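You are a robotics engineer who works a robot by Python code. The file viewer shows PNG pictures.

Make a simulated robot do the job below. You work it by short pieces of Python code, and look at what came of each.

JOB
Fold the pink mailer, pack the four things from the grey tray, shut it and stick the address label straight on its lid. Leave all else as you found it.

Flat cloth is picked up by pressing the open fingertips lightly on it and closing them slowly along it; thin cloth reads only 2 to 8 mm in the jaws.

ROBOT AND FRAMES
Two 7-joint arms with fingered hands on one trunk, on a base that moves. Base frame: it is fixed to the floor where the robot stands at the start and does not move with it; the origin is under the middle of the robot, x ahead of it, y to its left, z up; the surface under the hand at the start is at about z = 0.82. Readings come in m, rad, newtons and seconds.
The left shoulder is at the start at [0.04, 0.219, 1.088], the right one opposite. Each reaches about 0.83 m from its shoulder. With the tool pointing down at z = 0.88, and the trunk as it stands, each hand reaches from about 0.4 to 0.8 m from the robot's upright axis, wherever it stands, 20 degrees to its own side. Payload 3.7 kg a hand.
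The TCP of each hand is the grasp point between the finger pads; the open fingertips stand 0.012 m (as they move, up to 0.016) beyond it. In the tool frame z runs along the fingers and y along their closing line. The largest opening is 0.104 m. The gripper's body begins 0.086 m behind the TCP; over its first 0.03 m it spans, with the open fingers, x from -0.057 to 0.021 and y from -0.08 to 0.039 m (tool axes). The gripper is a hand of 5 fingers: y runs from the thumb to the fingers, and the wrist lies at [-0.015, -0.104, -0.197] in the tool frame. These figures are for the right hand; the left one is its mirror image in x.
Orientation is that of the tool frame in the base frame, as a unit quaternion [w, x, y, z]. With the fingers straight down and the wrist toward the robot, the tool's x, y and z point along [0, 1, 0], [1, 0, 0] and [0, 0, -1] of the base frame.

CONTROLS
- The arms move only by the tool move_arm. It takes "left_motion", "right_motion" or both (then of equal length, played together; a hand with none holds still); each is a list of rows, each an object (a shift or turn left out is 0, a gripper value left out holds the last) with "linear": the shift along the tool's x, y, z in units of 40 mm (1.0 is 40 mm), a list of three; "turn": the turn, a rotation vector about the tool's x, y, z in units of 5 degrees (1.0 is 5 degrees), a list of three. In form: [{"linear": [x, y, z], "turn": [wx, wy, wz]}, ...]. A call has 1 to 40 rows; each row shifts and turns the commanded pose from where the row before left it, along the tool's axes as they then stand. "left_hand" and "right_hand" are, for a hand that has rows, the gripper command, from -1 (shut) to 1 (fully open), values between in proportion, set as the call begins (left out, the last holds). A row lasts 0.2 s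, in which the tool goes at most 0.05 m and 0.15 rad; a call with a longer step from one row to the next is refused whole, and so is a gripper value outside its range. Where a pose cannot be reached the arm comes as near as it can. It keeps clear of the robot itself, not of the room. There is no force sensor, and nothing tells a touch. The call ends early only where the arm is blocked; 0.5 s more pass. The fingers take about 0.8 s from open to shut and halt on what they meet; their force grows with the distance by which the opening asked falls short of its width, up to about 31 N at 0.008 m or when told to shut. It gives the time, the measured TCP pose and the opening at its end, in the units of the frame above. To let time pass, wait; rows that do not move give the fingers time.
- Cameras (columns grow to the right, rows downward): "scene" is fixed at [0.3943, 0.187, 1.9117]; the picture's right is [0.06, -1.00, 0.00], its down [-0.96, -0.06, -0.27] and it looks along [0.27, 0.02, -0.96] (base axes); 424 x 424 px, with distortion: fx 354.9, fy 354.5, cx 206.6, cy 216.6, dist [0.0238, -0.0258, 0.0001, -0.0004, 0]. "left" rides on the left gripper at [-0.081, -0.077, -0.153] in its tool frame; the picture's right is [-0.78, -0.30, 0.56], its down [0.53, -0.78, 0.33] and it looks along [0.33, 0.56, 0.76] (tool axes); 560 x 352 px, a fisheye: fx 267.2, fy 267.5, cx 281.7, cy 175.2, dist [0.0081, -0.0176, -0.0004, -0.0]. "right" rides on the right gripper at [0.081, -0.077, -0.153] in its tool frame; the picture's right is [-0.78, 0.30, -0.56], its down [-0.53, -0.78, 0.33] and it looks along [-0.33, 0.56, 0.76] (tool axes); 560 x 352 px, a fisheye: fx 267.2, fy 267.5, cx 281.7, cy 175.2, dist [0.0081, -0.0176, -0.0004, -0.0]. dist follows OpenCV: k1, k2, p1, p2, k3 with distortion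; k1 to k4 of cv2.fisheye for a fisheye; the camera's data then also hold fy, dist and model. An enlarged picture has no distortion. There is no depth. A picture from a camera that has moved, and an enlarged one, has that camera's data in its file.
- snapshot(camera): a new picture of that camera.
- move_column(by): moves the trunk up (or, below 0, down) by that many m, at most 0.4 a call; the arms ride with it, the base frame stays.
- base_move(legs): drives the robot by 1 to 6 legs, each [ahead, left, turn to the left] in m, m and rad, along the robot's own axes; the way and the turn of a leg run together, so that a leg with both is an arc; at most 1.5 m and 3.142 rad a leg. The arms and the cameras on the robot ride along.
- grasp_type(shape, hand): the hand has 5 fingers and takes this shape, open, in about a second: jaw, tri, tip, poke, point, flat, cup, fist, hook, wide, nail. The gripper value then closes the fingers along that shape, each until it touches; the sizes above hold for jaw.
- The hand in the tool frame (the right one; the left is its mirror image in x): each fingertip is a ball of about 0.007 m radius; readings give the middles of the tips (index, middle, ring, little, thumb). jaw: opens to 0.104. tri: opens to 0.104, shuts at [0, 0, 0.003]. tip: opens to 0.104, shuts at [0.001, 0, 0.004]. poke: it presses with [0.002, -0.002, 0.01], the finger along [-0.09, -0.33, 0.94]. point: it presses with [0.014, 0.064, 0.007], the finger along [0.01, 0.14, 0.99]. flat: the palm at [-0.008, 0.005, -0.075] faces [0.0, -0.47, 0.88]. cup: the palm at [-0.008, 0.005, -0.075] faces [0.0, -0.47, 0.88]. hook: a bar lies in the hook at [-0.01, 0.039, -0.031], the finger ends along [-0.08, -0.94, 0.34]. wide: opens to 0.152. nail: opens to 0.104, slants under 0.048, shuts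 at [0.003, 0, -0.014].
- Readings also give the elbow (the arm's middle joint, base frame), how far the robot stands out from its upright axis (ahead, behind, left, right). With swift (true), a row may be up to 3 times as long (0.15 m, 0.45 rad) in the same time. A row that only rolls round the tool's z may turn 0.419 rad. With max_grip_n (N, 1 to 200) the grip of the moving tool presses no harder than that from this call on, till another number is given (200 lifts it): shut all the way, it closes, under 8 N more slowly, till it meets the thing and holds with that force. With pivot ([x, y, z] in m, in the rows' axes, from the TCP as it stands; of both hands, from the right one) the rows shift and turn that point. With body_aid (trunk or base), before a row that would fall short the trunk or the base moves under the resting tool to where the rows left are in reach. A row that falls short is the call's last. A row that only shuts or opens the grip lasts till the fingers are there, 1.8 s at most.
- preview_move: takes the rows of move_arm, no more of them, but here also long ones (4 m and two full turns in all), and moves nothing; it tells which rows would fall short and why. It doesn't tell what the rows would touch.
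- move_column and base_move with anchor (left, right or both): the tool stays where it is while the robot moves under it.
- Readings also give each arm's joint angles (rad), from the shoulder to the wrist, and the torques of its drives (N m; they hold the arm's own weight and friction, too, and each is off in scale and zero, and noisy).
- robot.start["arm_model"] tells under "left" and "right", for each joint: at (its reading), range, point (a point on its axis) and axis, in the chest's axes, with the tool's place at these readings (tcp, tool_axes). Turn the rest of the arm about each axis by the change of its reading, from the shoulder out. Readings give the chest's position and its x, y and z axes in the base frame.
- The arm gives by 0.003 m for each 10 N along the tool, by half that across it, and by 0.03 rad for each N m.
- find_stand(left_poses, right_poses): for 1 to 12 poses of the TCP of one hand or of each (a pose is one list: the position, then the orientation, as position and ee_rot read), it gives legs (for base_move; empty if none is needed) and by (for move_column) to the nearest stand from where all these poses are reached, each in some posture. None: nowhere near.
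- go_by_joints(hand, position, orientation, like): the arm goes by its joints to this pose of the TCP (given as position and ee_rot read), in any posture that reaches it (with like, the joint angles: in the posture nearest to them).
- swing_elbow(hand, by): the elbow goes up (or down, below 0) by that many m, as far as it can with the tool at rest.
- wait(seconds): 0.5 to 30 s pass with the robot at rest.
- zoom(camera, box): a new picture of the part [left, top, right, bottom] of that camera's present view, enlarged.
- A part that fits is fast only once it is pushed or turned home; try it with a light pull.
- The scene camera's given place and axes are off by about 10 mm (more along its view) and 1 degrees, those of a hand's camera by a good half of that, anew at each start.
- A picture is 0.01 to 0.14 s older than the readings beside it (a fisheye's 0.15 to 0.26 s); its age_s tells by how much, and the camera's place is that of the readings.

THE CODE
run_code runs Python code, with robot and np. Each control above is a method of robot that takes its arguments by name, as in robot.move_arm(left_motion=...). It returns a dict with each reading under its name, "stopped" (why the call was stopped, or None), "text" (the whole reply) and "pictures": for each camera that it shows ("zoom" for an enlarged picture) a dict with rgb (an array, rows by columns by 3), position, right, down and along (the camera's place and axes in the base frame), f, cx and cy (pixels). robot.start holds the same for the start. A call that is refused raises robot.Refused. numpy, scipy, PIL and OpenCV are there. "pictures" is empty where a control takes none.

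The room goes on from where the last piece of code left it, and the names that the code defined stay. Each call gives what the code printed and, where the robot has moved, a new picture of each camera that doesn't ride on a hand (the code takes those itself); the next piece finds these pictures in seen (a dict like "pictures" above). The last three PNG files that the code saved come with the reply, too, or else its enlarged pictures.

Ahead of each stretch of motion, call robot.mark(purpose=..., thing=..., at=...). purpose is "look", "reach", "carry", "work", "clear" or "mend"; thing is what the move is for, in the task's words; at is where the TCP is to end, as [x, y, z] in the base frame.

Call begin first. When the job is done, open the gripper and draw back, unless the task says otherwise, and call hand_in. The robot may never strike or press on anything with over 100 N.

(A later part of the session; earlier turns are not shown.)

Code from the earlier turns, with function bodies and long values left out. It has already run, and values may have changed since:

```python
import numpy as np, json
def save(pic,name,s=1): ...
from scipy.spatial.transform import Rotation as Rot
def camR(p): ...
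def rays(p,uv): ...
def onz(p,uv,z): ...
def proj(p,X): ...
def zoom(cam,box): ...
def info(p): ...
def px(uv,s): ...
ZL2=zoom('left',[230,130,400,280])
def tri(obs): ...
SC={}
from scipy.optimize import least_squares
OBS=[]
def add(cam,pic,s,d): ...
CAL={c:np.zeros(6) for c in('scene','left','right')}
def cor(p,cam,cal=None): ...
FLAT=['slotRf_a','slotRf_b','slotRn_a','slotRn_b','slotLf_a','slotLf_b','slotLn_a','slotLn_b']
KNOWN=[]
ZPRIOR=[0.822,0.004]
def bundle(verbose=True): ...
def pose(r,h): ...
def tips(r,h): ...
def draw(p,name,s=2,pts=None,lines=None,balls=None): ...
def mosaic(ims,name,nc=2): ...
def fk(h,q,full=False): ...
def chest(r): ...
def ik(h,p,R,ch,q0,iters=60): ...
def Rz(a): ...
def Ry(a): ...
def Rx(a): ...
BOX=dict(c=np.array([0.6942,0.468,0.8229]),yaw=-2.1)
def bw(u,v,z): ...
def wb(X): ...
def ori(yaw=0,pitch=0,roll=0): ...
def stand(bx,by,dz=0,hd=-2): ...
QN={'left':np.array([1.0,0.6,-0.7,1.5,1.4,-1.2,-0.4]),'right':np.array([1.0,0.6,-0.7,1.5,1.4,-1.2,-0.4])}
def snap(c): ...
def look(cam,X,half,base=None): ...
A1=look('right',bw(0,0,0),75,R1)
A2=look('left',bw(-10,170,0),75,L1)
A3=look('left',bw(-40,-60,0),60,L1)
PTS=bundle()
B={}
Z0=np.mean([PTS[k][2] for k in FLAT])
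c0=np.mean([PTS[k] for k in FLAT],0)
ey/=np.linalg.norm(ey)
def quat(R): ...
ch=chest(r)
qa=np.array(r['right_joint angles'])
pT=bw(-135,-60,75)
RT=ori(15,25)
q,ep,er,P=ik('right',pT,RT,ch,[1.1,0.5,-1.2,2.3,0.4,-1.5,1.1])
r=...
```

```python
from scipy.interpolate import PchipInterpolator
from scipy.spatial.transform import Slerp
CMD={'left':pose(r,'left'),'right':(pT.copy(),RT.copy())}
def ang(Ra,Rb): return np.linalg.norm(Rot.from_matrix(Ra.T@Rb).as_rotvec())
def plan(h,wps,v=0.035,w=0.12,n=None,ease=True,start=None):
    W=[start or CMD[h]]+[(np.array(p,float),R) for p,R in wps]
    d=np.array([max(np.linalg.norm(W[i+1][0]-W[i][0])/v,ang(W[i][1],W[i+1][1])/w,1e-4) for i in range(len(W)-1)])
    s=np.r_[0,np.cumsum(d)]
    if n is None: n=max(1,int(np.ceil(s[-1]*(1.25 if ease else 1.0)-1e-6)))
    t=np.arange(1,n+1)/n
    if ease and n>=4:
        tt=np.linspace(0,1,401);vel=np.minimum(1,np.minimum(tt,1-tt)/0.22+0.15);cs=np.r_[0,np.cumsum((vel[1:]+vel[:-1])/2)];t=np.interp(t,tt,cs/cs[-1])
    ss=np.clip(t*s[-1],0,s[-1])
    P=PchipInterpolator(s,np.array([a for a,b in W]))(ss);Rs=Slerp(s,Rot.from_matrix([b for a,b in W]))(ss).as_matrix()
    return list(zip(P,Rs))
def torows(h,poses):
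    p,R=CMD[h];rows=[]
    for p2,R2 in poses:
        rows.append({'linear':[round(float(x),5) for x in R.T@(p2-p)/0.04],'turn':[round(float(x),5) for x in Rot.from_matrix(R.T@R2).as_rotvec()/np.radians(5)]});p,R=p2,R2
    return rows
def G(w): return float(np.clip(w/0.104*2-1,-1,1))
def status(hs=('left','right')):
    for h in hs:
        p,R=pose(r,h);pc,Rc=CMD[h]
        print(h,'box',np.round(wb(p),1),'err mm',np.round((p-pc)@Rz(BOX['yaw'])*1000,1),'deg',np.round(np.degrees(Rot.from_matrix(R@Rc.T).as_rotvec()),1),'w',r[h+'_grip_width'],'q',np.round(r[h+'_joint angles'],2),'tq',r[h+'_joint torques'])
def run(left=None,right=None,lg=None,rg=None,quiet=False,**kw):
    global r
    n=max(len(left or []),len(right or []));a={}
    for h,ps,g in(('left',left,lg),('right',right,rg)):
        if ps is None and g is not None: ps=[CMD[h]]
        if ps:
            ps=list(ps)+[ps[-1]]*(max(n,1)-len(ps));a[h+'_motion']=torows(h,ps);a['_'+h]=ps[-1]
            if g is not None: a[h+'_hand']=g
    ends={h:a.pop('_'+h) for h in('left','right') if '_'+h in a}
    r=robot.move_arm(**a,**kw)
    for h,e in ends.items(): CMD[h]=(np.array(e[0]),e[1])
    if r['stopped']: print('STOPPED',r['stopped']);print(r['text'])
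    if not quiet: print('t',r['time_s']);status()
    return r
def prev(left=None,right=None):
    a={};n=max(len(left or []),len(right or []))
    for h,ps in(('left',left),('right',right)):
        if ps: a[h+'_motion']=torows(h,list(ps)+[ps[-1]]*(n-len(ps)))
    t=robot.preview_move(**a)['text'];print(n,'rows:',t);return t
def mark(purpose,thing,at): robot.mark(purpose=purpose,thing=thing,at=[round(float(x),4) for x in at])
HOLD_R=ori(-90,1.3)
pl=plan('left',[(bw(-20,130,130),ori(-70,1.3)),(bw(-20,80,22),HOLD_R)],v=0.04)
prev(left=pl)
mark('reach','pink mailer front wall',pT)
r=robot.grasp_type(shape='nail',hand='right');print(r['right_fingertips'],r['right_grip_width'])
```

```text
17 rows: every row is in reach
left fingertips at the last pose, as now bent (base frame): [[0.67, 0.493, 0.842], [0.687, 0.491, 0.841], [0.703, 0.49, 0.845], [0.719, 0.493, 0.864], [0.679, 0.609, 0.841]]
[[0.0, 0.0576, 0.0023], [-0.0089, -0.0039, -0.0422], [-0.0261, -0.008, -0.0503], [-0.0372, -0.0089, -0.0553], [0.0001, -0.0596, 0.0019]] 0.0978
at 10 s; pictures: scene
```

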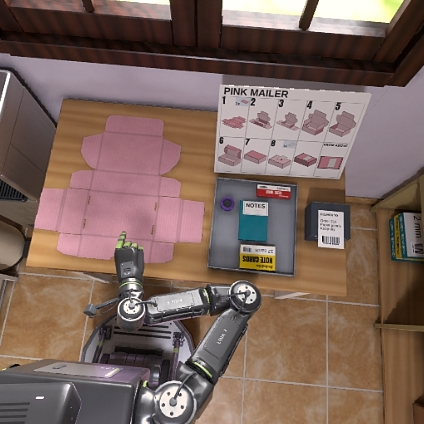

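```python
pr=plan('right',[(bw(-138,-55,35),ori(10,25))],n=len(pl))
mark('reach','pink mailer',bw(-20,80,22))
run(left=pl,right=pr,rg=G(0.03));print(r['right_fingertips'])
L2=snap('left');R2=snap('right')
tr=tips(r,'right')
C1=look('left',(tr[0]+tr[4])/2,40,L2);C2=look('right',(tr[0]+tr[4])/2,55,R2)
allp=np.array([PTS[k] for k in PTS if k in SC])
draw(cor(C1,'left'),'a.png',2,balls=tr[[0,4]],pts=allp);draw(cor(C2,'right'),'b.png',2,balls=tr[[0,4]],pts=allp);save(L2,'c.png',2)
```

```text
t 14.7
left box [-21.2  81.   23.6] err mm [-1.2  1.   1.6] deg [-0.1 -0.   0.1] w 0.1033 q [ 1.03  0.54 -0.82  1.42  1.56 -1.48 -0.89] tq [17.5, 1.01, 4.08, 2.32, 0.55, 0.51, -0.02]
right box [-138.4  -55.5   34.7] err mm [-0.4 -0.5 -0.3] deg [-0.2  0.1  0.1] w 0.0302 q [ 0.96  0.48 -1.46  2.42 -0.05 -1.78  1.37] tq [10.56, 0.57, 4.49, 2.52, -1.07, 0.17, 0.15]
[[0.002, 0.0221, -0.0138], [-0.0095, -0.0027, -0.0468], [-0.0246, -0.007, -0.0556], [-0.0363, -0.0074, -0.0622], [0.0014, -0.023, -0.0148]]
at 15 s; pictures: scene, a.png, b.png, c.png
```

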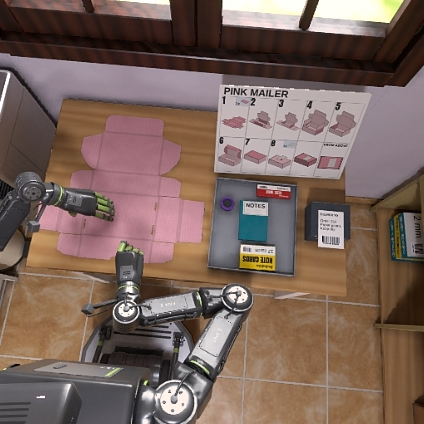

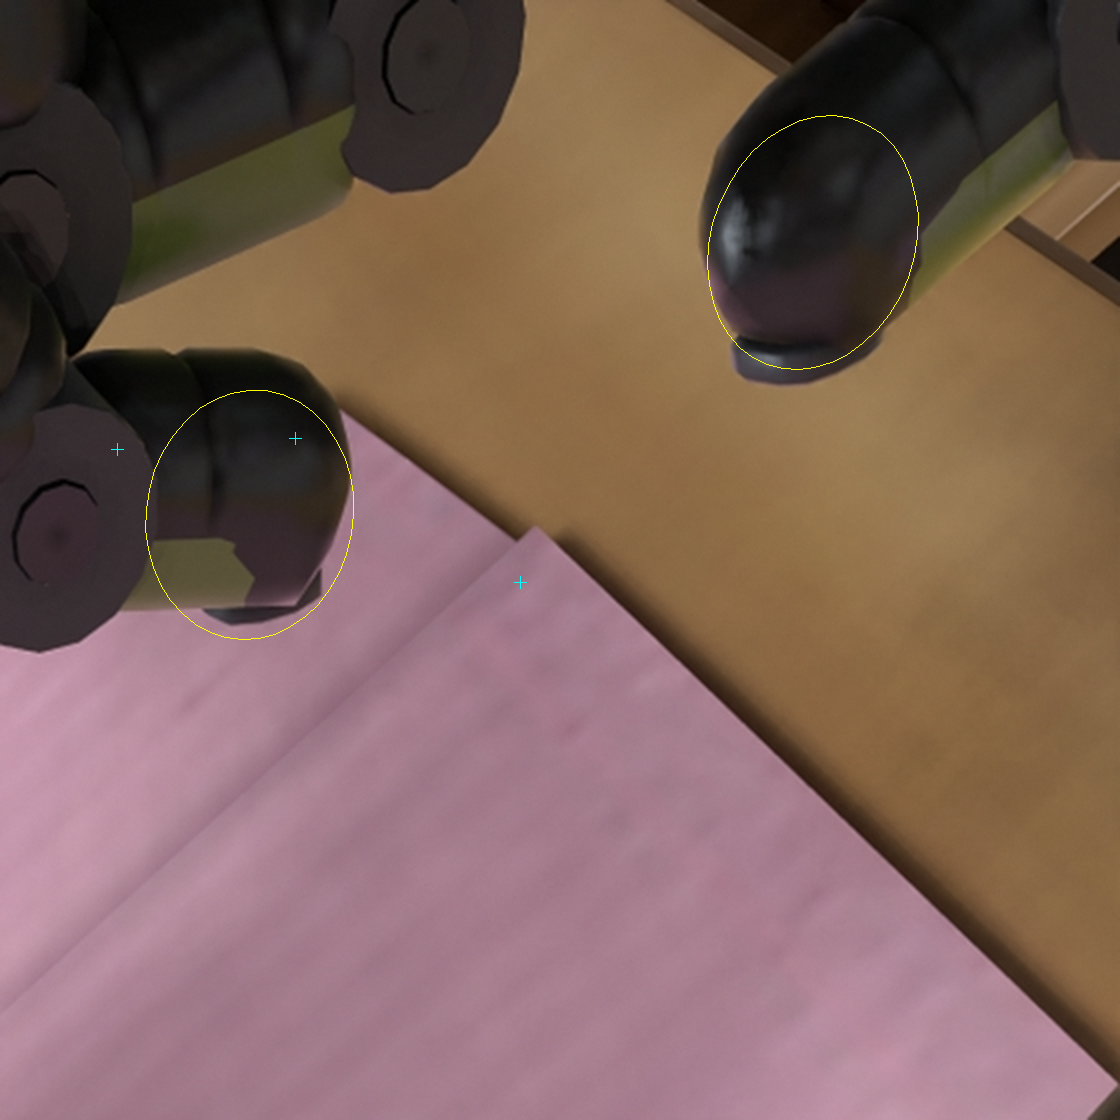

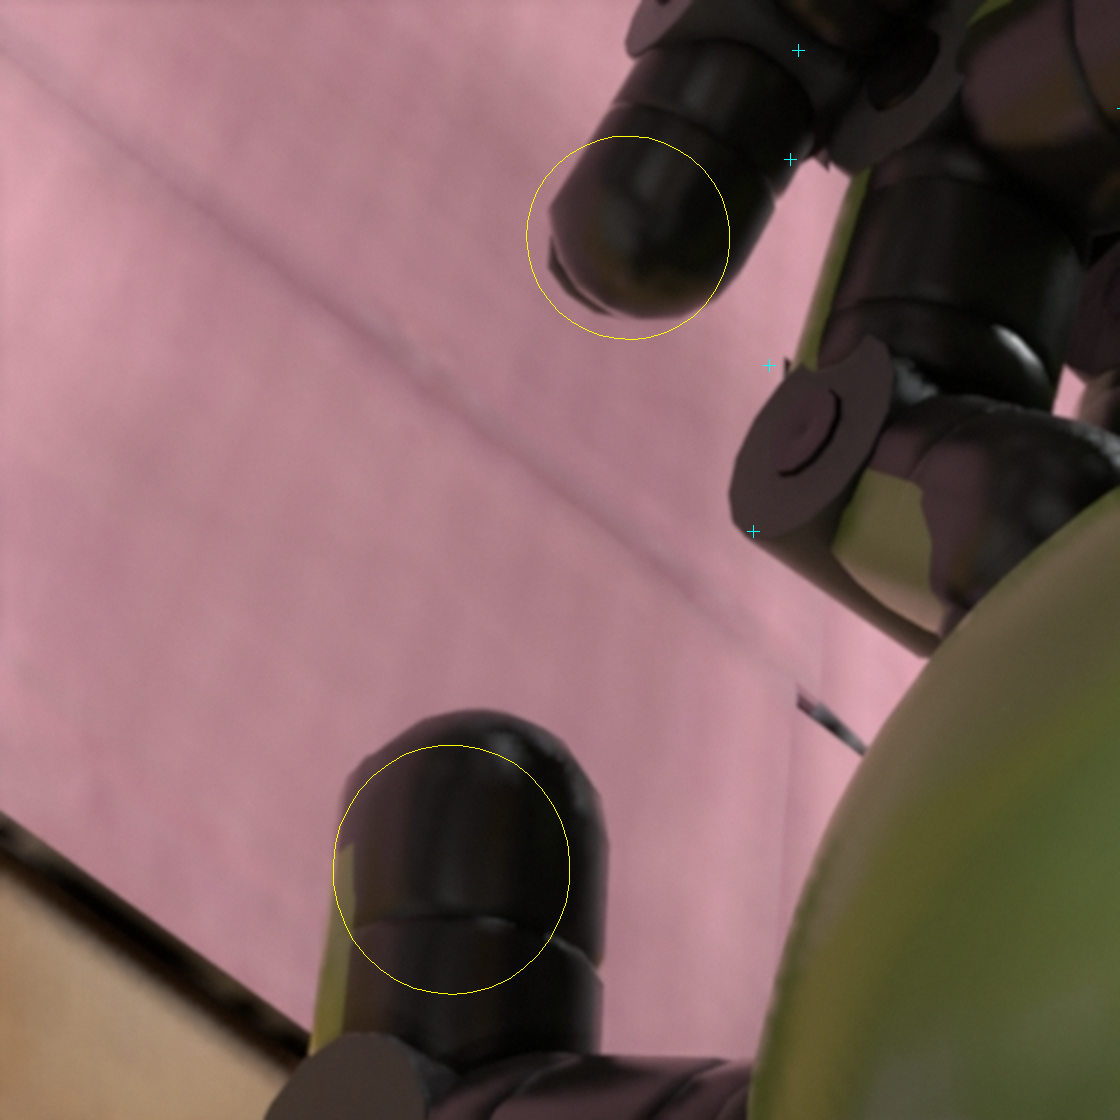

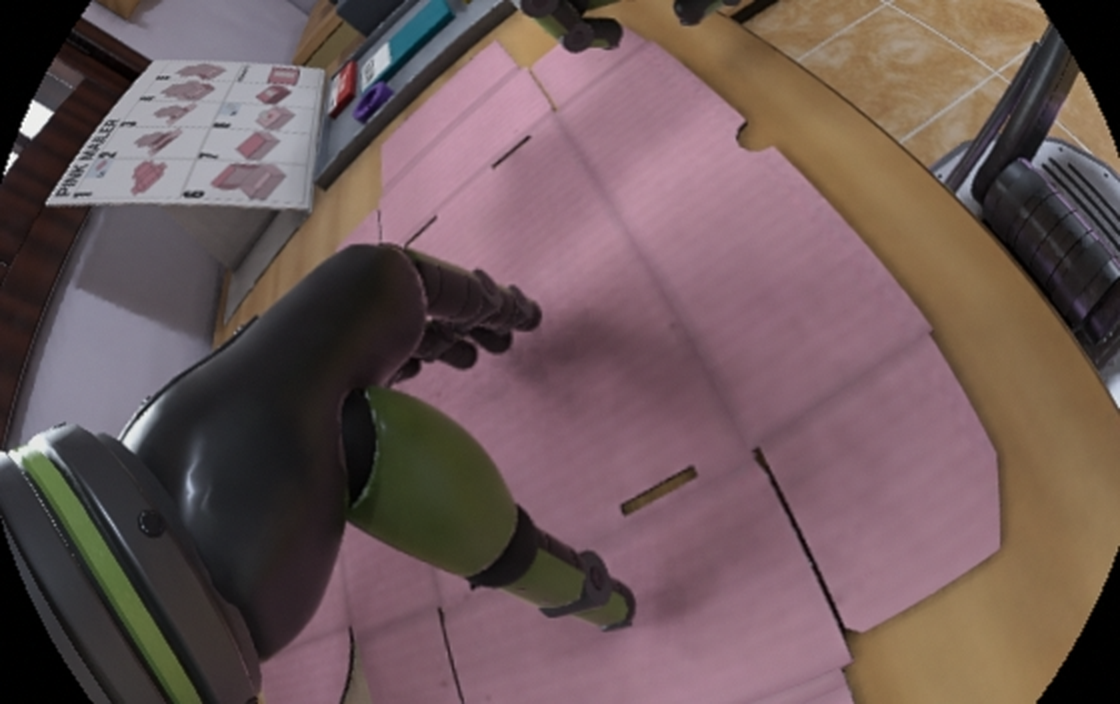

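```python
def onplane(p,uv,X0,n):
    d=rays(p,uv);o=np.array(p['position']);return o+d*(((X0-o)@n)/(d@n))[:,None]
p,R=pose(r,'right')
def intool(pic,cam,uv,x): return (onplane(cor(pic,cam),uv,p+R[:,0]*x,R[:,0])-p)@R*1000
print('index dip',intool(C1,'left',px((60,538),2),0.010),'nail tip',intool(C1,'left',px([(321,585),(205,610)],2),0.005))
print('thumb nail',intool(C1,'left',px([(880,345),(800,375),(735,350)],2),0.0014))
D1=zoom('left',[310,0,420,110]);D2=zoom('left',[290,170,520,352]);D3=zoom('right',[60,120,300,352]);D4=zoom('left',[190,0,310,120])
ims=[draw(cor(D,c),'a.png',1.5,pts=allp) for D,c in((D1,'left'),(D2,'left'),(D3,'right'),(D4,'left'))];mosaic(ims,'a.png')
```

```text
index dip [[ 10.      39.3042 -20.3706]] nail tip [[  5.      18.9087  -9.1763]
 [  5.      27.701  -10.7731]]
thumb nail [[  1.4    -28.7118  -6.9584]
 [  1.4    -22.0133  -7.3314]
 [  1.4    -16.6803 -10.6347]]
at 15 s; pictures: a.png
```

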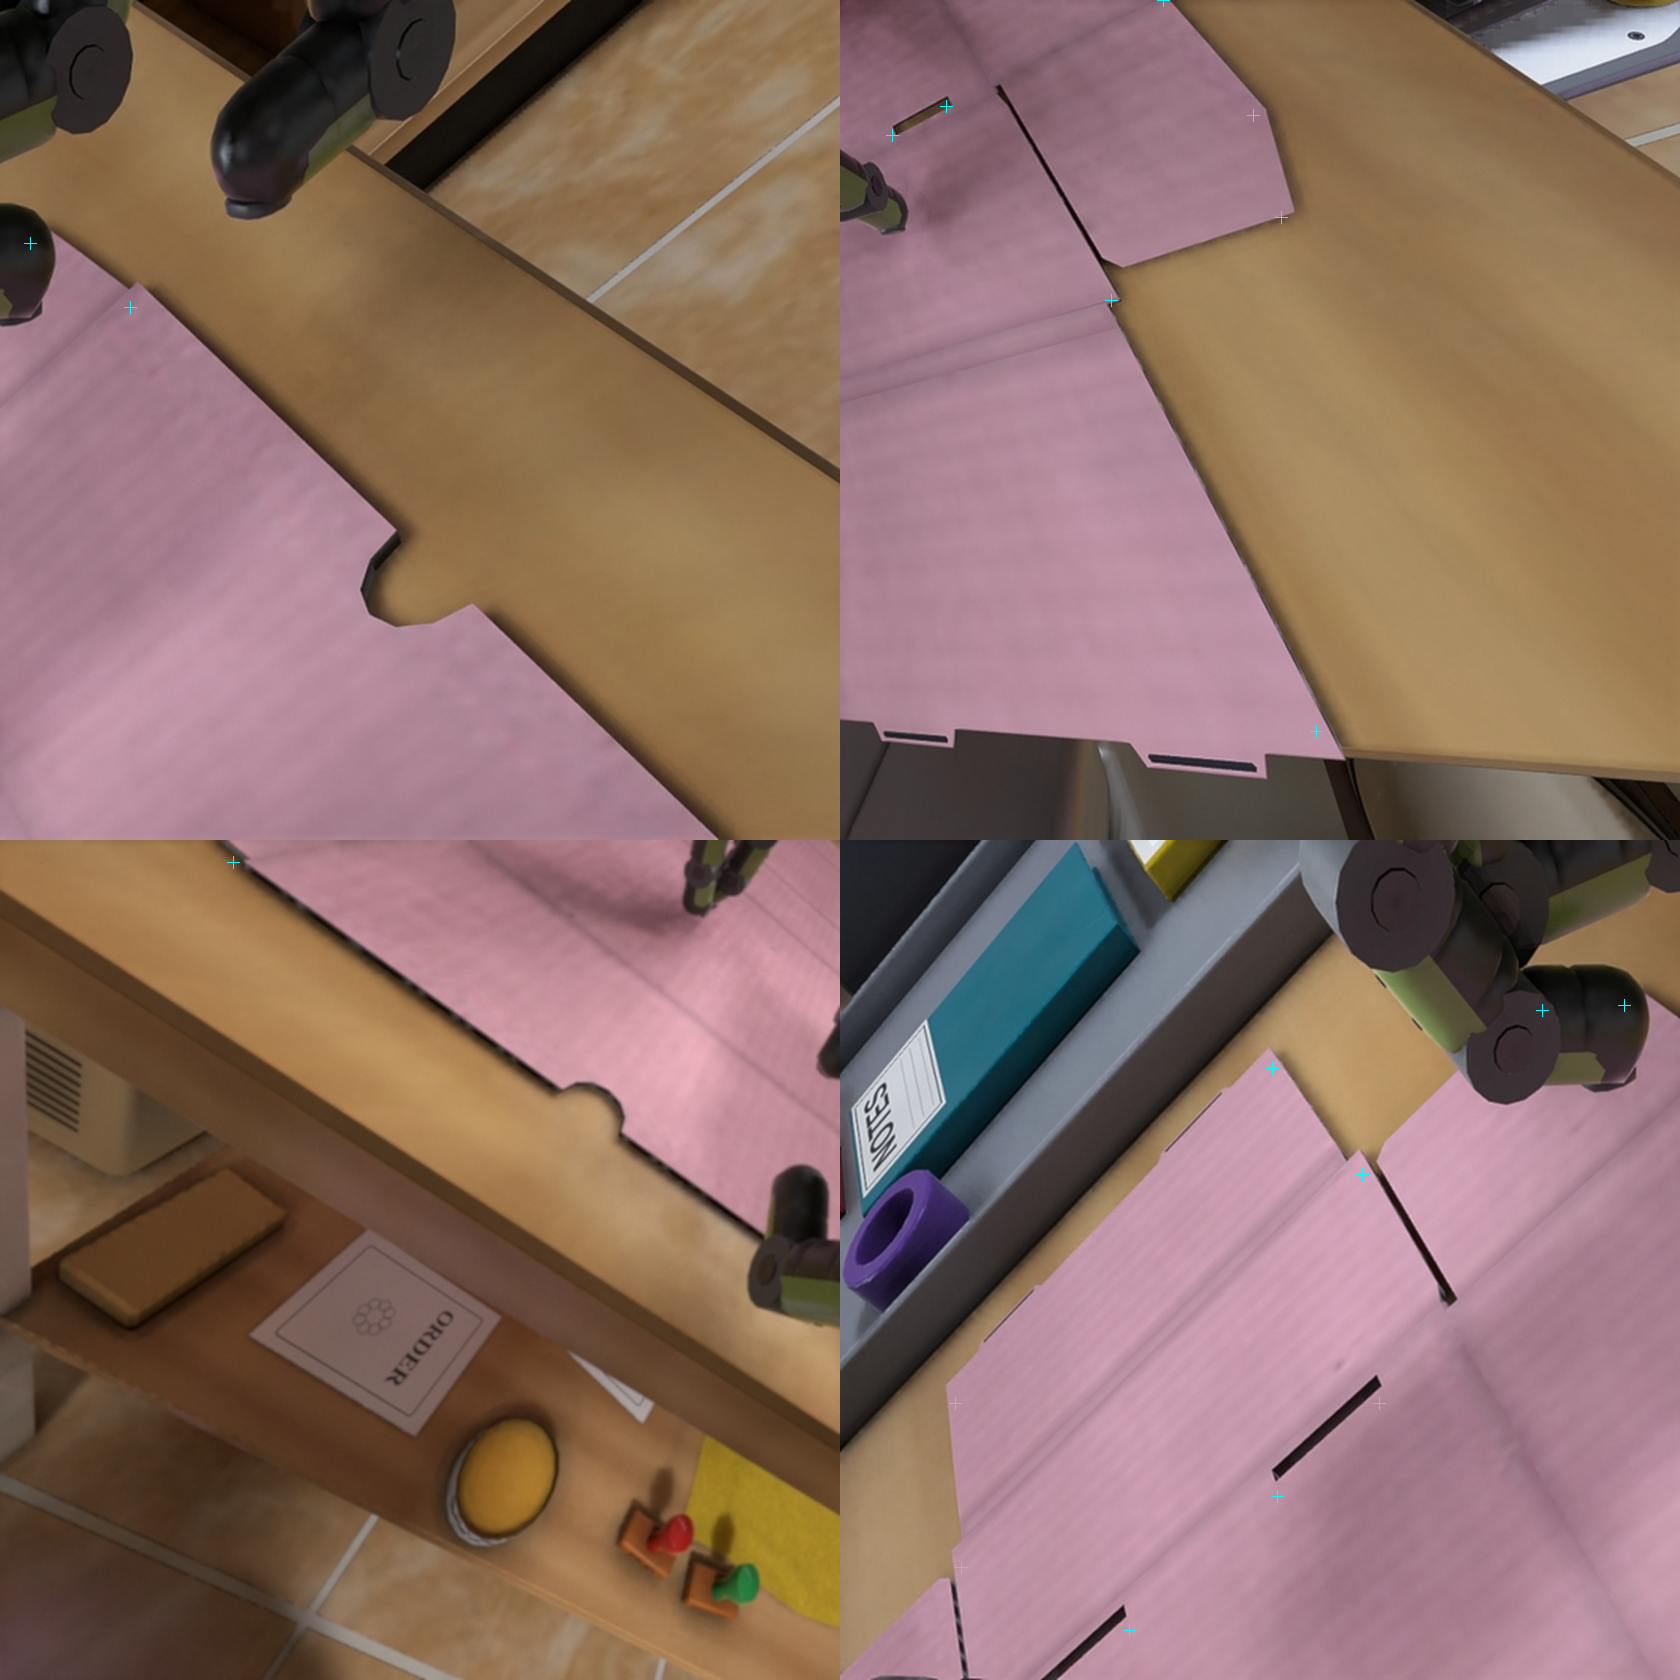

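```python
add('left',D1,1.5,dict(frontR_top=(138,283),notchR=(397,530),notchL=(473,604)))
add('left',D2,1.5,dict(slotLn_a=(54,131),slotLn_b=(108,101),earLn_2=(426,107),earLn_1=(455,211),outerL_near=(280,298),innerL_near=(507,760)))
add('left',D4,1.5,dict(innerR_near=(430,208),outerR_near=(521,310),innerR_far=(106,543),outerR_far=(112,712),slotRn_b=(539,540),slotRn_a=(435,636),slotRf_b=(284,770)))
add('right',D3,1.5,dict(frontL_top=(243,20),notchL=(561,248),notchR=(621,293)))
add('right',A1,2.2,dict(notchL=(174,581),notchR=(259,595)))
add('left',ZL2,2.5,dict(notchL=(594,987),notchR=(668,947)))
def bundle(verbose=True):
    names=sorted({o[0] for o in OBS if sum(1 for q in OBS if q[0]==o[0])>=2})
    ob=[o for o in OBS if o[0] in names]
    X0=np.array([tri([(cor(o[2],o[1]),o[3]) for o in ob if o[0]==n])[0] for n in names])
    cams=['scene','left','right']
    key=lambda o:tuple(np.round(o[2]['position'],4))
    views=sorted({key(o) for o in ob});vi=np.array([views.index(key(o)) for o in ob]);nv=len(views)
    loc=np.array([camR(o[2]).T@rays(o[2],o[3])[0] for o in ob]);Rs=np.array([camR(o[2]) for o in ob]);ps=np.array([o[2]['position'] for o in ob])
    idx=np.array([names.index(o[0]) for o in ob]);ci=np.array([cams.index(o[1]) for o in ob])
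    sig=np.where(ci==0,0.0005,0.0011)
    fl=[i for i,n in enumerate(names) if n in SC or n.startswith('notch')]
    def res(v):
        C=v[:18].reshape(3,6);z0=v[18];V=v[19:19+6*nv].reshape(nv,6);X=v[19+6*nv:].reshape(-1,3)
        Rc=Rot.from_rotvec(C[:,3:]).as_matrix();Rv=Rot.from_rotvec(V[:,3:]).as_matrix()
        d=np.einsum('nij,nj->ni',Rv[vi]@Rs@Rc[ci],loc);o=ps+np.einsum('nij,nj->ni',Rs,C[ci,:3])+V[vi,:3]
        w=X[idx]-o;w/=np.linalg.norm(w,axis=1,keepdims=True)
        r=[((w-d)/sig[:,None]).ravel()]
        r+=[C[0,:3]/[0.007,0.007,0.015],C[0,3:]/0.012,C[1,:3]/[.004,.004,.008],C[1,3:]/0.007,C[2,:3]/[.004,.004,.008],C[2,3:]/0.007,V[:,:3].ravel()/0.0008,V[:,3:].ravel()/0.0015]
        r.append((X[fl,2]-z0)/0.0003);r.append([(z0-ZPRIOR[0])/ZPRIOR[1]])
        for cam,p,uv,Xk,s in KNOWN:
            i=cams.index(cam);R=camR(p);dd=R@Rc[i]@R.T@rays(p,uv)[0];ww=Xk-(np.array(p['position'])+R@C[i,:3]);r.append((ww/np.linalg.norm(ww)-dd)/(s*2.5))
        return np.concatenate(r)
    v0=np.r_[np.concatenate([CAL[c] for c in cams]),0.822,np.zeros(6*nv),X0.ravel()]
    s=least_squares(res,v0,loss='soft_l1',f_scale=2,x_scale=0.001)
    C=s.x[:18].reshape(3,6)
    for i,c in enumerate(cams): CAL[c]=C[i].copy()
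    PTS=dict(zip(names,s.x[19+6*nv:].reshape(-1,3)))
    e=np.linalg.norm(s.fun[:3*len(ob)].reshape(-1,3),axis=1)
    cov=np.linalg.inv(s.jac.T@s.jac)
    if verbose:
        print(C,'z0',s.x[18],'rms',np.sqrt((e**2).mean()));print(np.sqrt(np.diag(cov))[:19]);print(s.x[19:19+6*nv].reshape(nv,6))
        print([(ob[i][0],ob[i][1],round(e[i],1)) for i in np.argsort(-e)[:6]])
    return PTS
PTS=bundle()
c0=np.mean([PTS[k] for k in FLAT],0);ey=sum(PTS[k]*(1 if k[4]=='L' else -1) for k in FLAT);ey/=np.linalg.norm(ey)
BOX['c']=c0;BOX['yaw']=np.degrees(np.arctan2(-ey[0],ey[1]));print(BOX)
for k in PTS:
    if k in SC or 'notch' in k: print(k,np.round(wb(PTS[k]),1))
print('index dip',intool(C1,'left',px((60,538),2),0.010),'nail tip',intool(C1,'left',px([(321,585),(205,610)],2),0.005))
print('thumb ip',intool(C1,'left',px((428,52),2),-0.0),'nail',intool(C1,'left',px([(880,345),(800,375),(735,350)],2),0.0014))
print('thumb ip tri',(tri([(cor(D1,'left'),px((410,48),1.5)),(cor(D3,'right'),px((768,1275-840),1.5))])[0]-p)@R*1000)
```

```text
[[ 0.0052 -0.0123 -0.0207 -0.0071  0.0082  0.0029]
 [ 0.0025  0.004  -0.0003  0.0053  0.0041  0.0051]
 [-0.0012 -0.0044  0.012  -0.0088  0.0043 -0.0013]] z0 0.8233253630521379 rms 0.7853244412255777
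[0.0032 0.0033 0.0021 0.0031 0.0029 0.0022 0.0008 0.0009 0.0013 0.0017 0.0015 0.0017 0.001  0.0009 0.0012 0.0021 0.0025 0.0019 0.0012]
[[ 0.0001 -0.0001  0.0001 -0.0001  0.0001 -0.0001]
 [-0.0007  0.0004  0.0013  0.0016 -0.0006 -0.0004]
 [ 0.0003  0.0008 -0.0001  0.0002 -0.0001  0.0004]
 [ 0.0008  0.0002  0.0006  0.0001 -0.0005  0.0011]
 [-0.0003 -0.0006  0.0001  0.0001  0.0009  0.0007]
 [ 0.0006 -0.0005 -0.0017 -0.      0.0015 -0.0003]
 [-0.0008 -0.0003 -0.0005 -0.0005  0.0008 -0.0015]]
[('card_nl', 'scene', np.float64(2.6)), ('note_nl', 'scene', np.float64(2.5)), ('dustR2', 'right', np.float64(2.1)), ('cardw_r', 'scene', np.float64(2.0)), ('wax_fr', 'left', np.float64(1.8)), ('innerL_near', 'scene', np.float64(1.8))]
{'c': array([0.6928, 0.4707, 0.8233]), 'yaw': np.float64(-1.8960936944226672)}
dustL1 [262.5 168.2   0. ]
dustL2 [211.2 168.6   0. ]
dustR1 [ 262.3 -168.6    0. ]
dustR2 [ 211.1 -168.5    0.1]
earLf_1 [128.8 182.4   0.1]
earLn_1 [-129.4  182.4    0. ]
earLn_2 [-142.6  157.3    0. ]
earRf_1 [ 129.7 -182.6    0.1]
earRn_1 [-129.4 -183.2    0. ]
earRn_2 [-142.1 -158.7    0.1]
frontL_top [-147.5  113.1   -0. ]
frontR_top [-147.4 -113.9   -0.2]
innerL_far [ 68.1 266.8   0. ]
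innerL_near [-69.  266.4   0.1]
innerR_far [  68.1 -267.1    0.1]
innerR_near [ -68.  -267.3    0.1]
lidL_far [291.6 105.1  -0. ]
lidR_far [ 291.7 -104.7   -0. ]
notchL [-147.3   11.1   -0. ]
notchR [-147.5  -11.6   -0.2]
outerL_near [-76.1 189.4  -0.1]
outerR_far [  75.7 -189.8   -0.2]
outerR_near [ -75.5 -190.4   -0.2]
slotLf_a [ 54.4 109.5  -0. ]
slotLf_b [ 23.8 109.6  -0. ]
slotLn_a [-24.  109.6  -0.1]
slotLn_b [-54.3 109.5   0.1]
slotRf_a [  54.4 -109.3   -0. ]
slotRf_b [  24.  -109.7    0.1]
slotRn_a [ -23.9 -109.6   -0. ]
slotRn_b [ -54.6 -109.7    0. ]
index dip [[ 10.      40.465  -19.6529]] nail tip [[  5.      19.9958  -8.4977]
 [  5.      28.8063 -10.0683]]
thumb ip [[  0.       5.9039 -33.27  ]] nail [[  1.4    -27.6987  -6.4275]
 [  1.4    -20.9888  -6.7789]
 [  1.4    -15.6322 -10.0711]]
thumb ip tri [  7.1281 -44.842  -21.7057]
at 15 s; pictures: none, as the robot has not moved
```

```python
mark('reach','pink mailer front wall',bw(-130,-55,-5))
pr=plan('right',[(bw(-131,-55,10),ori(5,5)),(bw(-131,-55,-5),ori(5,4))],v=0.012,w=0.08)
pl=plan('left',[(bw(-20,80,7),ori(-90,1.3))],n=len(pr))
run(left=pl,right=pr,rg=G(0.046));print(r['right_fingertips']);print(r['left_fingertips'])
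print(np.round(wb(tips(r,'right')),1));print(np.round(wb(tips(r,'left')),1))
tr=tips(r,'right')
C1=look('left',tr[4],40);C2=look('right',tr[4],45)
allp=np.array([PTS[k] for k in PTS if k in SC or 'notch' in k])
draw(cor(C1,'left'),'a.png',2,balls=tr[[0,4]],pts=allp);draw(cor(C2,'right'),'b.png',2,balls=tr[[0,4]],pts=allp)
```

```text
t 16.7
left box [-19.4  81.3  10.7] err mm [0.6 1.3 3.7] deg [-0.2 -0.   0.1] w 0.1033 q [ 1.01  0.55 -0.83  1.43  1.55 -1.47 -0.9 ] tq [15.23, 0.81, 3.7, 2.25, 0.39, 0.49, -0.19]
right box [-133.   -54.6   -6.7] err mm [-2.   0.4 -1.7] deg [-0.  -0.1 -0.3] w 0.045 q [ 0.94  0.4  -1.27  2.22  0.36 -1.83  1.33] tq [11.3, 0.33, 4.64, 2.2, -0.89, 0.24, 0.18]
[[0.0015, 0.0303, -0.0138], [-0.0095, -0.0027, -0.0468], [-0.0246, -0.007, -0.0556], [-0.0363, -0.0074, -0.0622], [0.0006, -0.0302, -0.0152]]
[[-0.0059, 0.0574, 0.0031], [0.0108, 0.0587, 0.0043], [0.0282, 0.0601, 0.0], [0.0428, 0.0571, -0.019], [0.0002, -0.0593, 0.0016]]
[[-104.   -50.7    9.2]
 [-138.3  -64.5   39.8]
 [-141.9  -80.    48.2]
 [-141.8  -91.7   54.8]
 [-164.2  -56.6    6.3]]
[[-25.3  23.9   9.1]
 [ -8.6  22.6   7.9]
 [  8.8  21.3  12.2]
 [ 23.4  24.8  31.2]
 [-19.3 140.6   7.5]]
at 17 s; pictures: scene, a.png, b.png
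```

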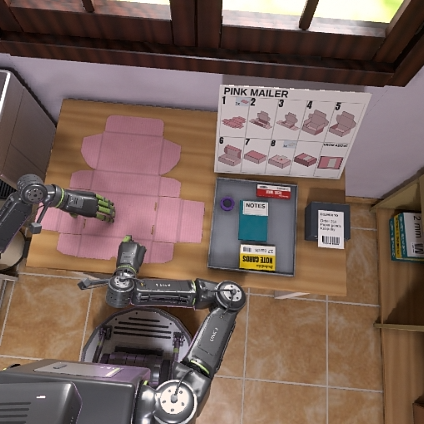

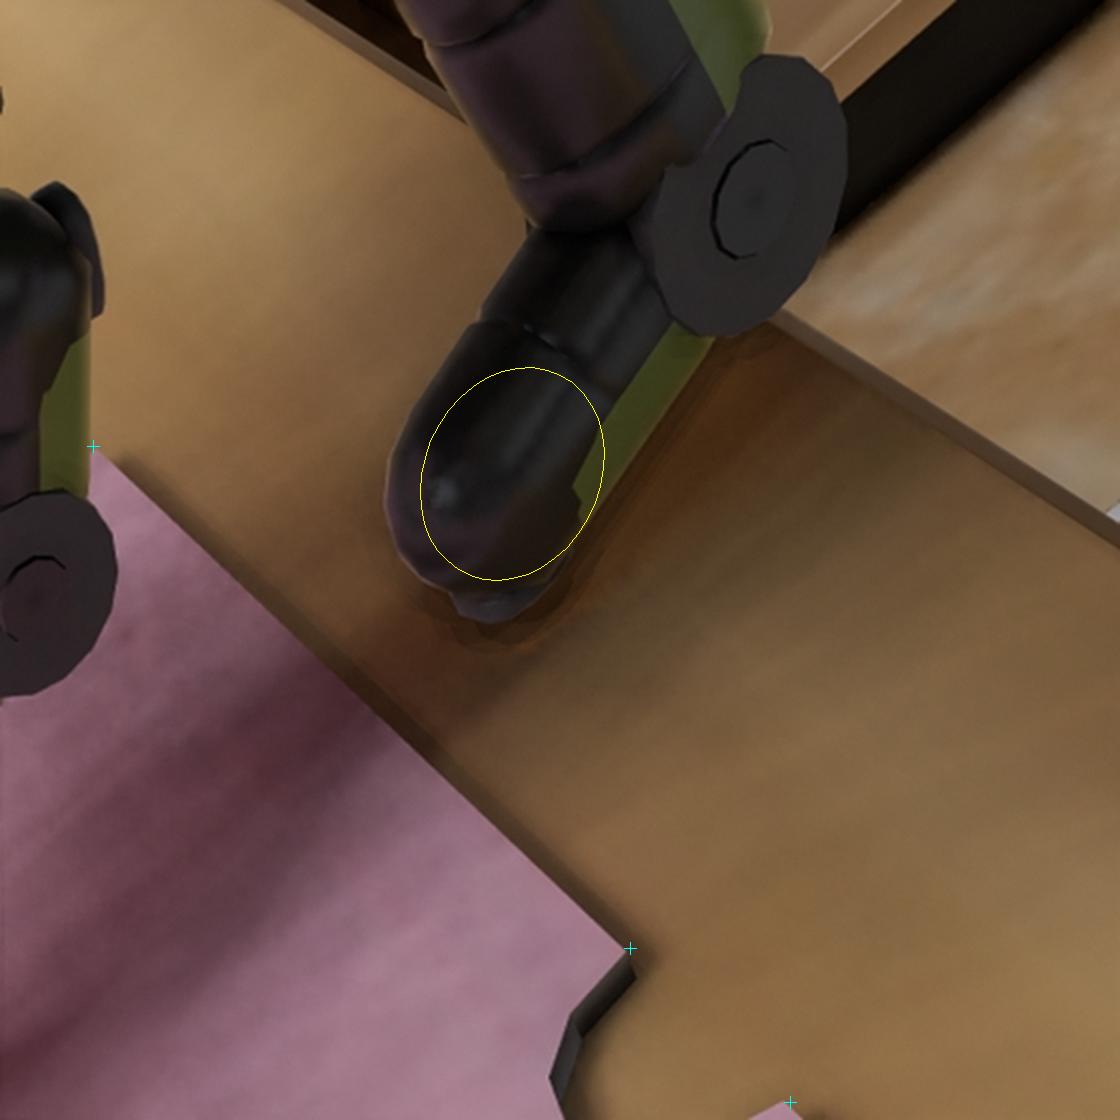

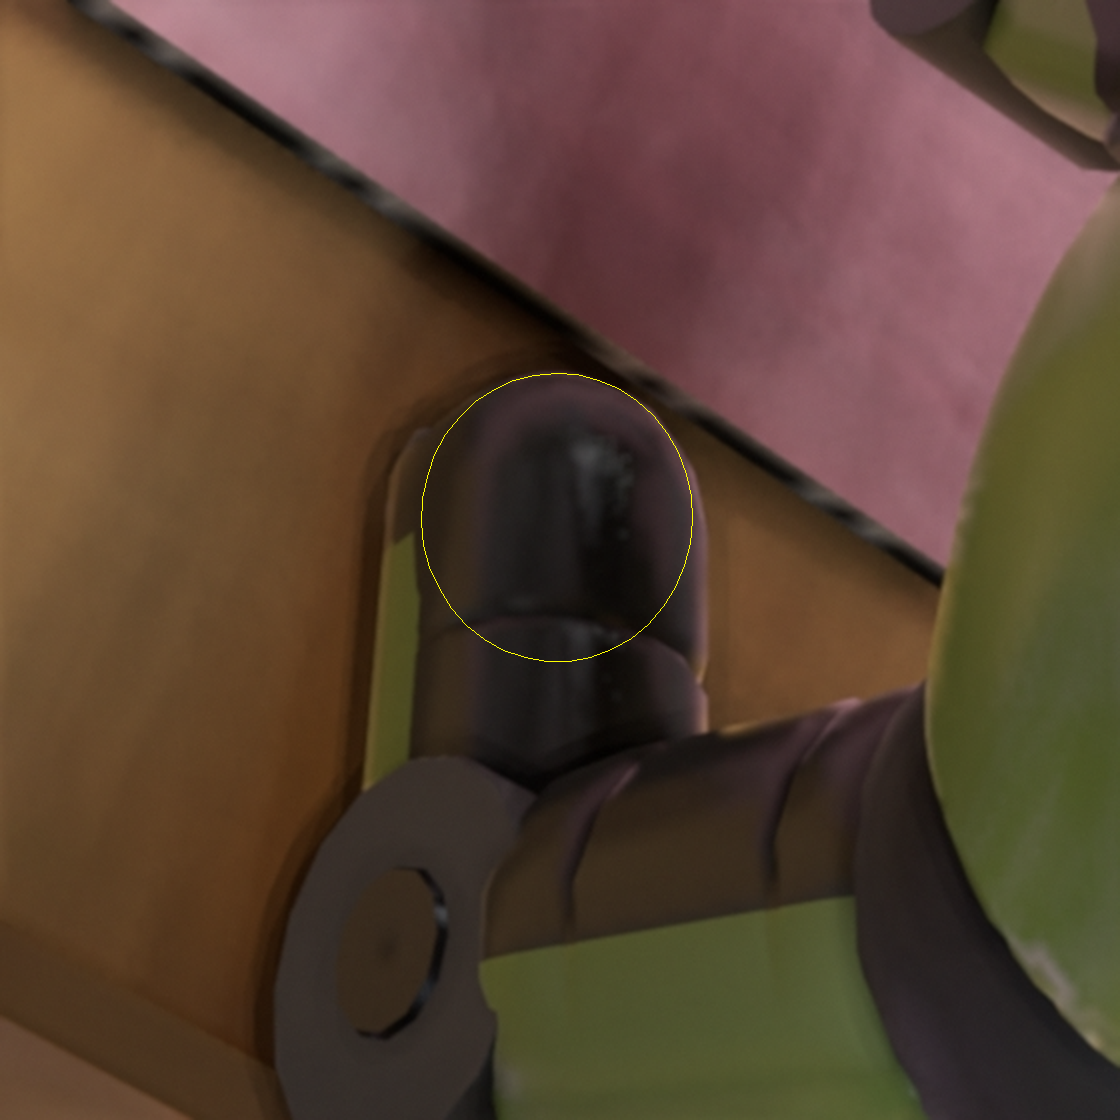

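```python
mark('work','pink mailer front wall',bw(-115,-55,-8.5))
pr=[(bw(-131,-55,-7.5),ori(3,4)),(bw(-128,-55,-8.5),ori(2,4))]+[(bw(u,-55,-8.5),ori(2,4)) for u in(-124,-120,-117,-115)]
run(right=pr);print(r['right_fingertips'])
print(np.round(wb(tips(r,'right')),1)[[0,4]])
def thumbview(h='right',i=4,s=2):
    t=tips(r,h);o='left' if h=='right' else 'right'
    C1=look(o,t[i],40);C2=look(h,t[i],45)
    mosaic([draw(cor(C1,o),'a.png',1.5,balls=t[[0,4]],pts=allp),draw(cor(C2,h),'a.png',1.5,balls=t[[0,4]],pts=allp)],'a.png')
thumbview()
```

```text
t 18.3
left box [-19.5  81.   10.5] err mm [0.5 1.  3.5] deg [-0.1 -0.   0.1] w 0.0974 q [ 1.01  0.54 -0.83  1.42  1.55 -1.47 -0.9 ] tq [15.72, 0.76, 3.39, 2.58, 0.49, 0.39, -0.09]
right box [-116.8  -56.    -7.7] err mm [-1.8 -1.   0.8] deg [-0.1  0.2 -0. ] w 0.0461 q [ 0.95  0.38 -1.26  2.16  0.36 -1.83  1.34] tq [11.54, 0.72, 4.59, 1.34, -1.06, 0.38, 0.22]
[[0.0015, 0.0303, -0.0138], [-0.0095, -0.0027, -0.0468], [-0.0246, -0.007, -0.0556], [-0.0363, -0.0074, -0.0622], [0.0013, -0.0308, -0.0141]]
[[ -87.5  -53.4    8. ]
 [-148.5  -55.7    4.3]]
at 19 s; pictures: scene, a.png
```

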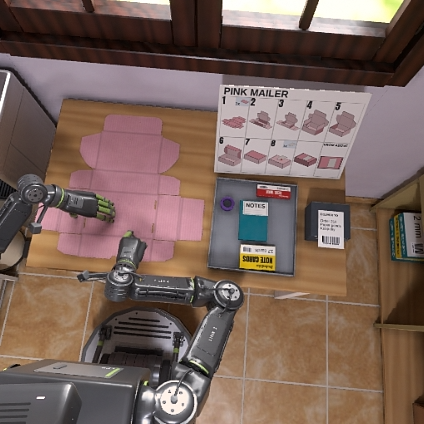

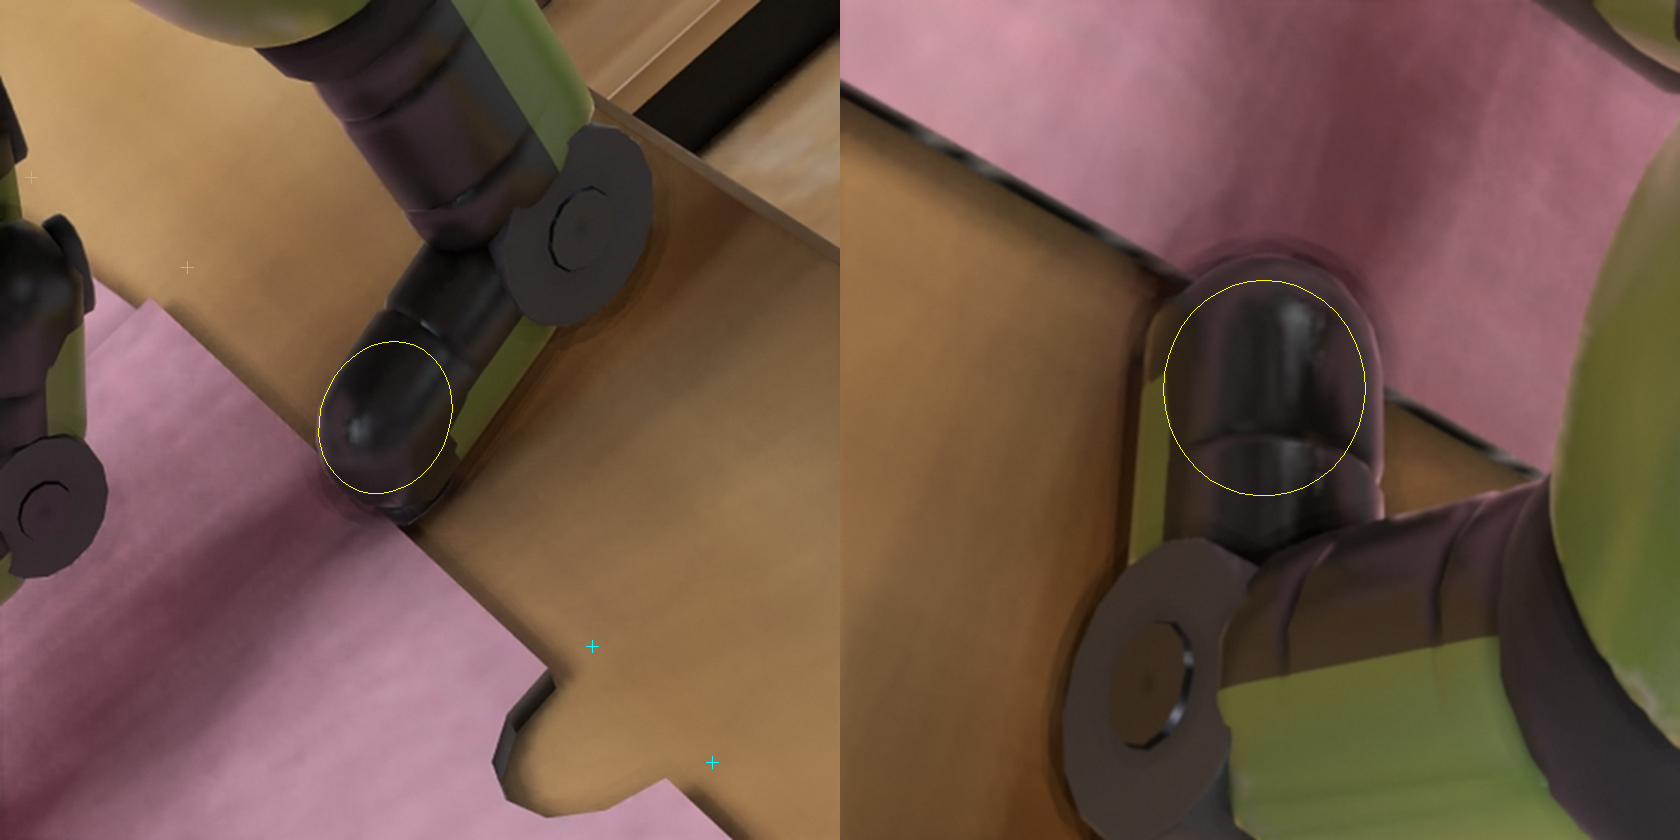

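```python
mark('work','pink mailer front wall',bw(-109,-55,4))
run(left=plan('left',[(bw(-20,80,3),ori(-90,0.5))],n=2))
pr=[(bw(-114+73*(1-np.cos(np.radians(a)))+min(a,4)*0.3,-55,-8.5+73*np.sin(np.radians(a))),ori(2,4)) for a in(0,1.5,3,5,7.5,10)]
run(right=pr);print(r['right_fingertips'])
print(np.round(wb(tips(r,'right')),1)[[0,4]])
thumbview()
```

```text
t 20.0
left box [-19.8  79.3   8.6] err mm [ 0.2 -0.7  5.6] deg [-0.8 -0.3  0.2] w 0.0974 q [ 1.01  0.55 -0.83  1.43  1.54 -1.46 -0.9 ] tq [12.26, 1.5, 2.26, 1.61, -0.04, -0.13, -0.12]
right box [-116.6  -53.4   -7.6] err mm [-1.6  1.6  0.9] deg [-0.1 -0.1 -0.1] w 0.0457 q [ 0.95  0.38 -1.26  2.16  0.35 -1.83  1.34] tq [12.62, -0.44, 5.02, 1.88, -0.93, 0.07, 0.16]
t 21.8
left box [-17.6  78.   10.1] err mm [ 2.4 -2.   7.1] deg [-0.8 -0.5  0.2] w 0.0971 q [ 1.01  0.54 -0.83  1.43  1.54 -1.46 -0.9 ] tq [11.17, 1.18, 1.66, 1.6, -0.24, -0.31, -0.09]
right box [-112.3  -56.     3. ] err mm [-0.6 -1.  -1.2] deg [-0.1 -0.1 -0.1] w 0.0454 q [ 0.98  0.38 -1.25  2.16  0.39 -1.84  1.34] tq [11.79, 0.35, 4.83, 2.11, -0.79, 0.22, 0.16]
[[0.0015, 0.0303, -0.0138], [-0.0095, -0.0027, -0.0468], [-0.0246, -0.007, -0.0556], [-0.0363, -0.0074, -0.0622], [0.0006, -0.0304, -0.0153]]
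[[ -83.1  -53.5   18.9]
 [-143.7  -56.4   16. ]]
at 22 s; pictures: scene, a.png
```

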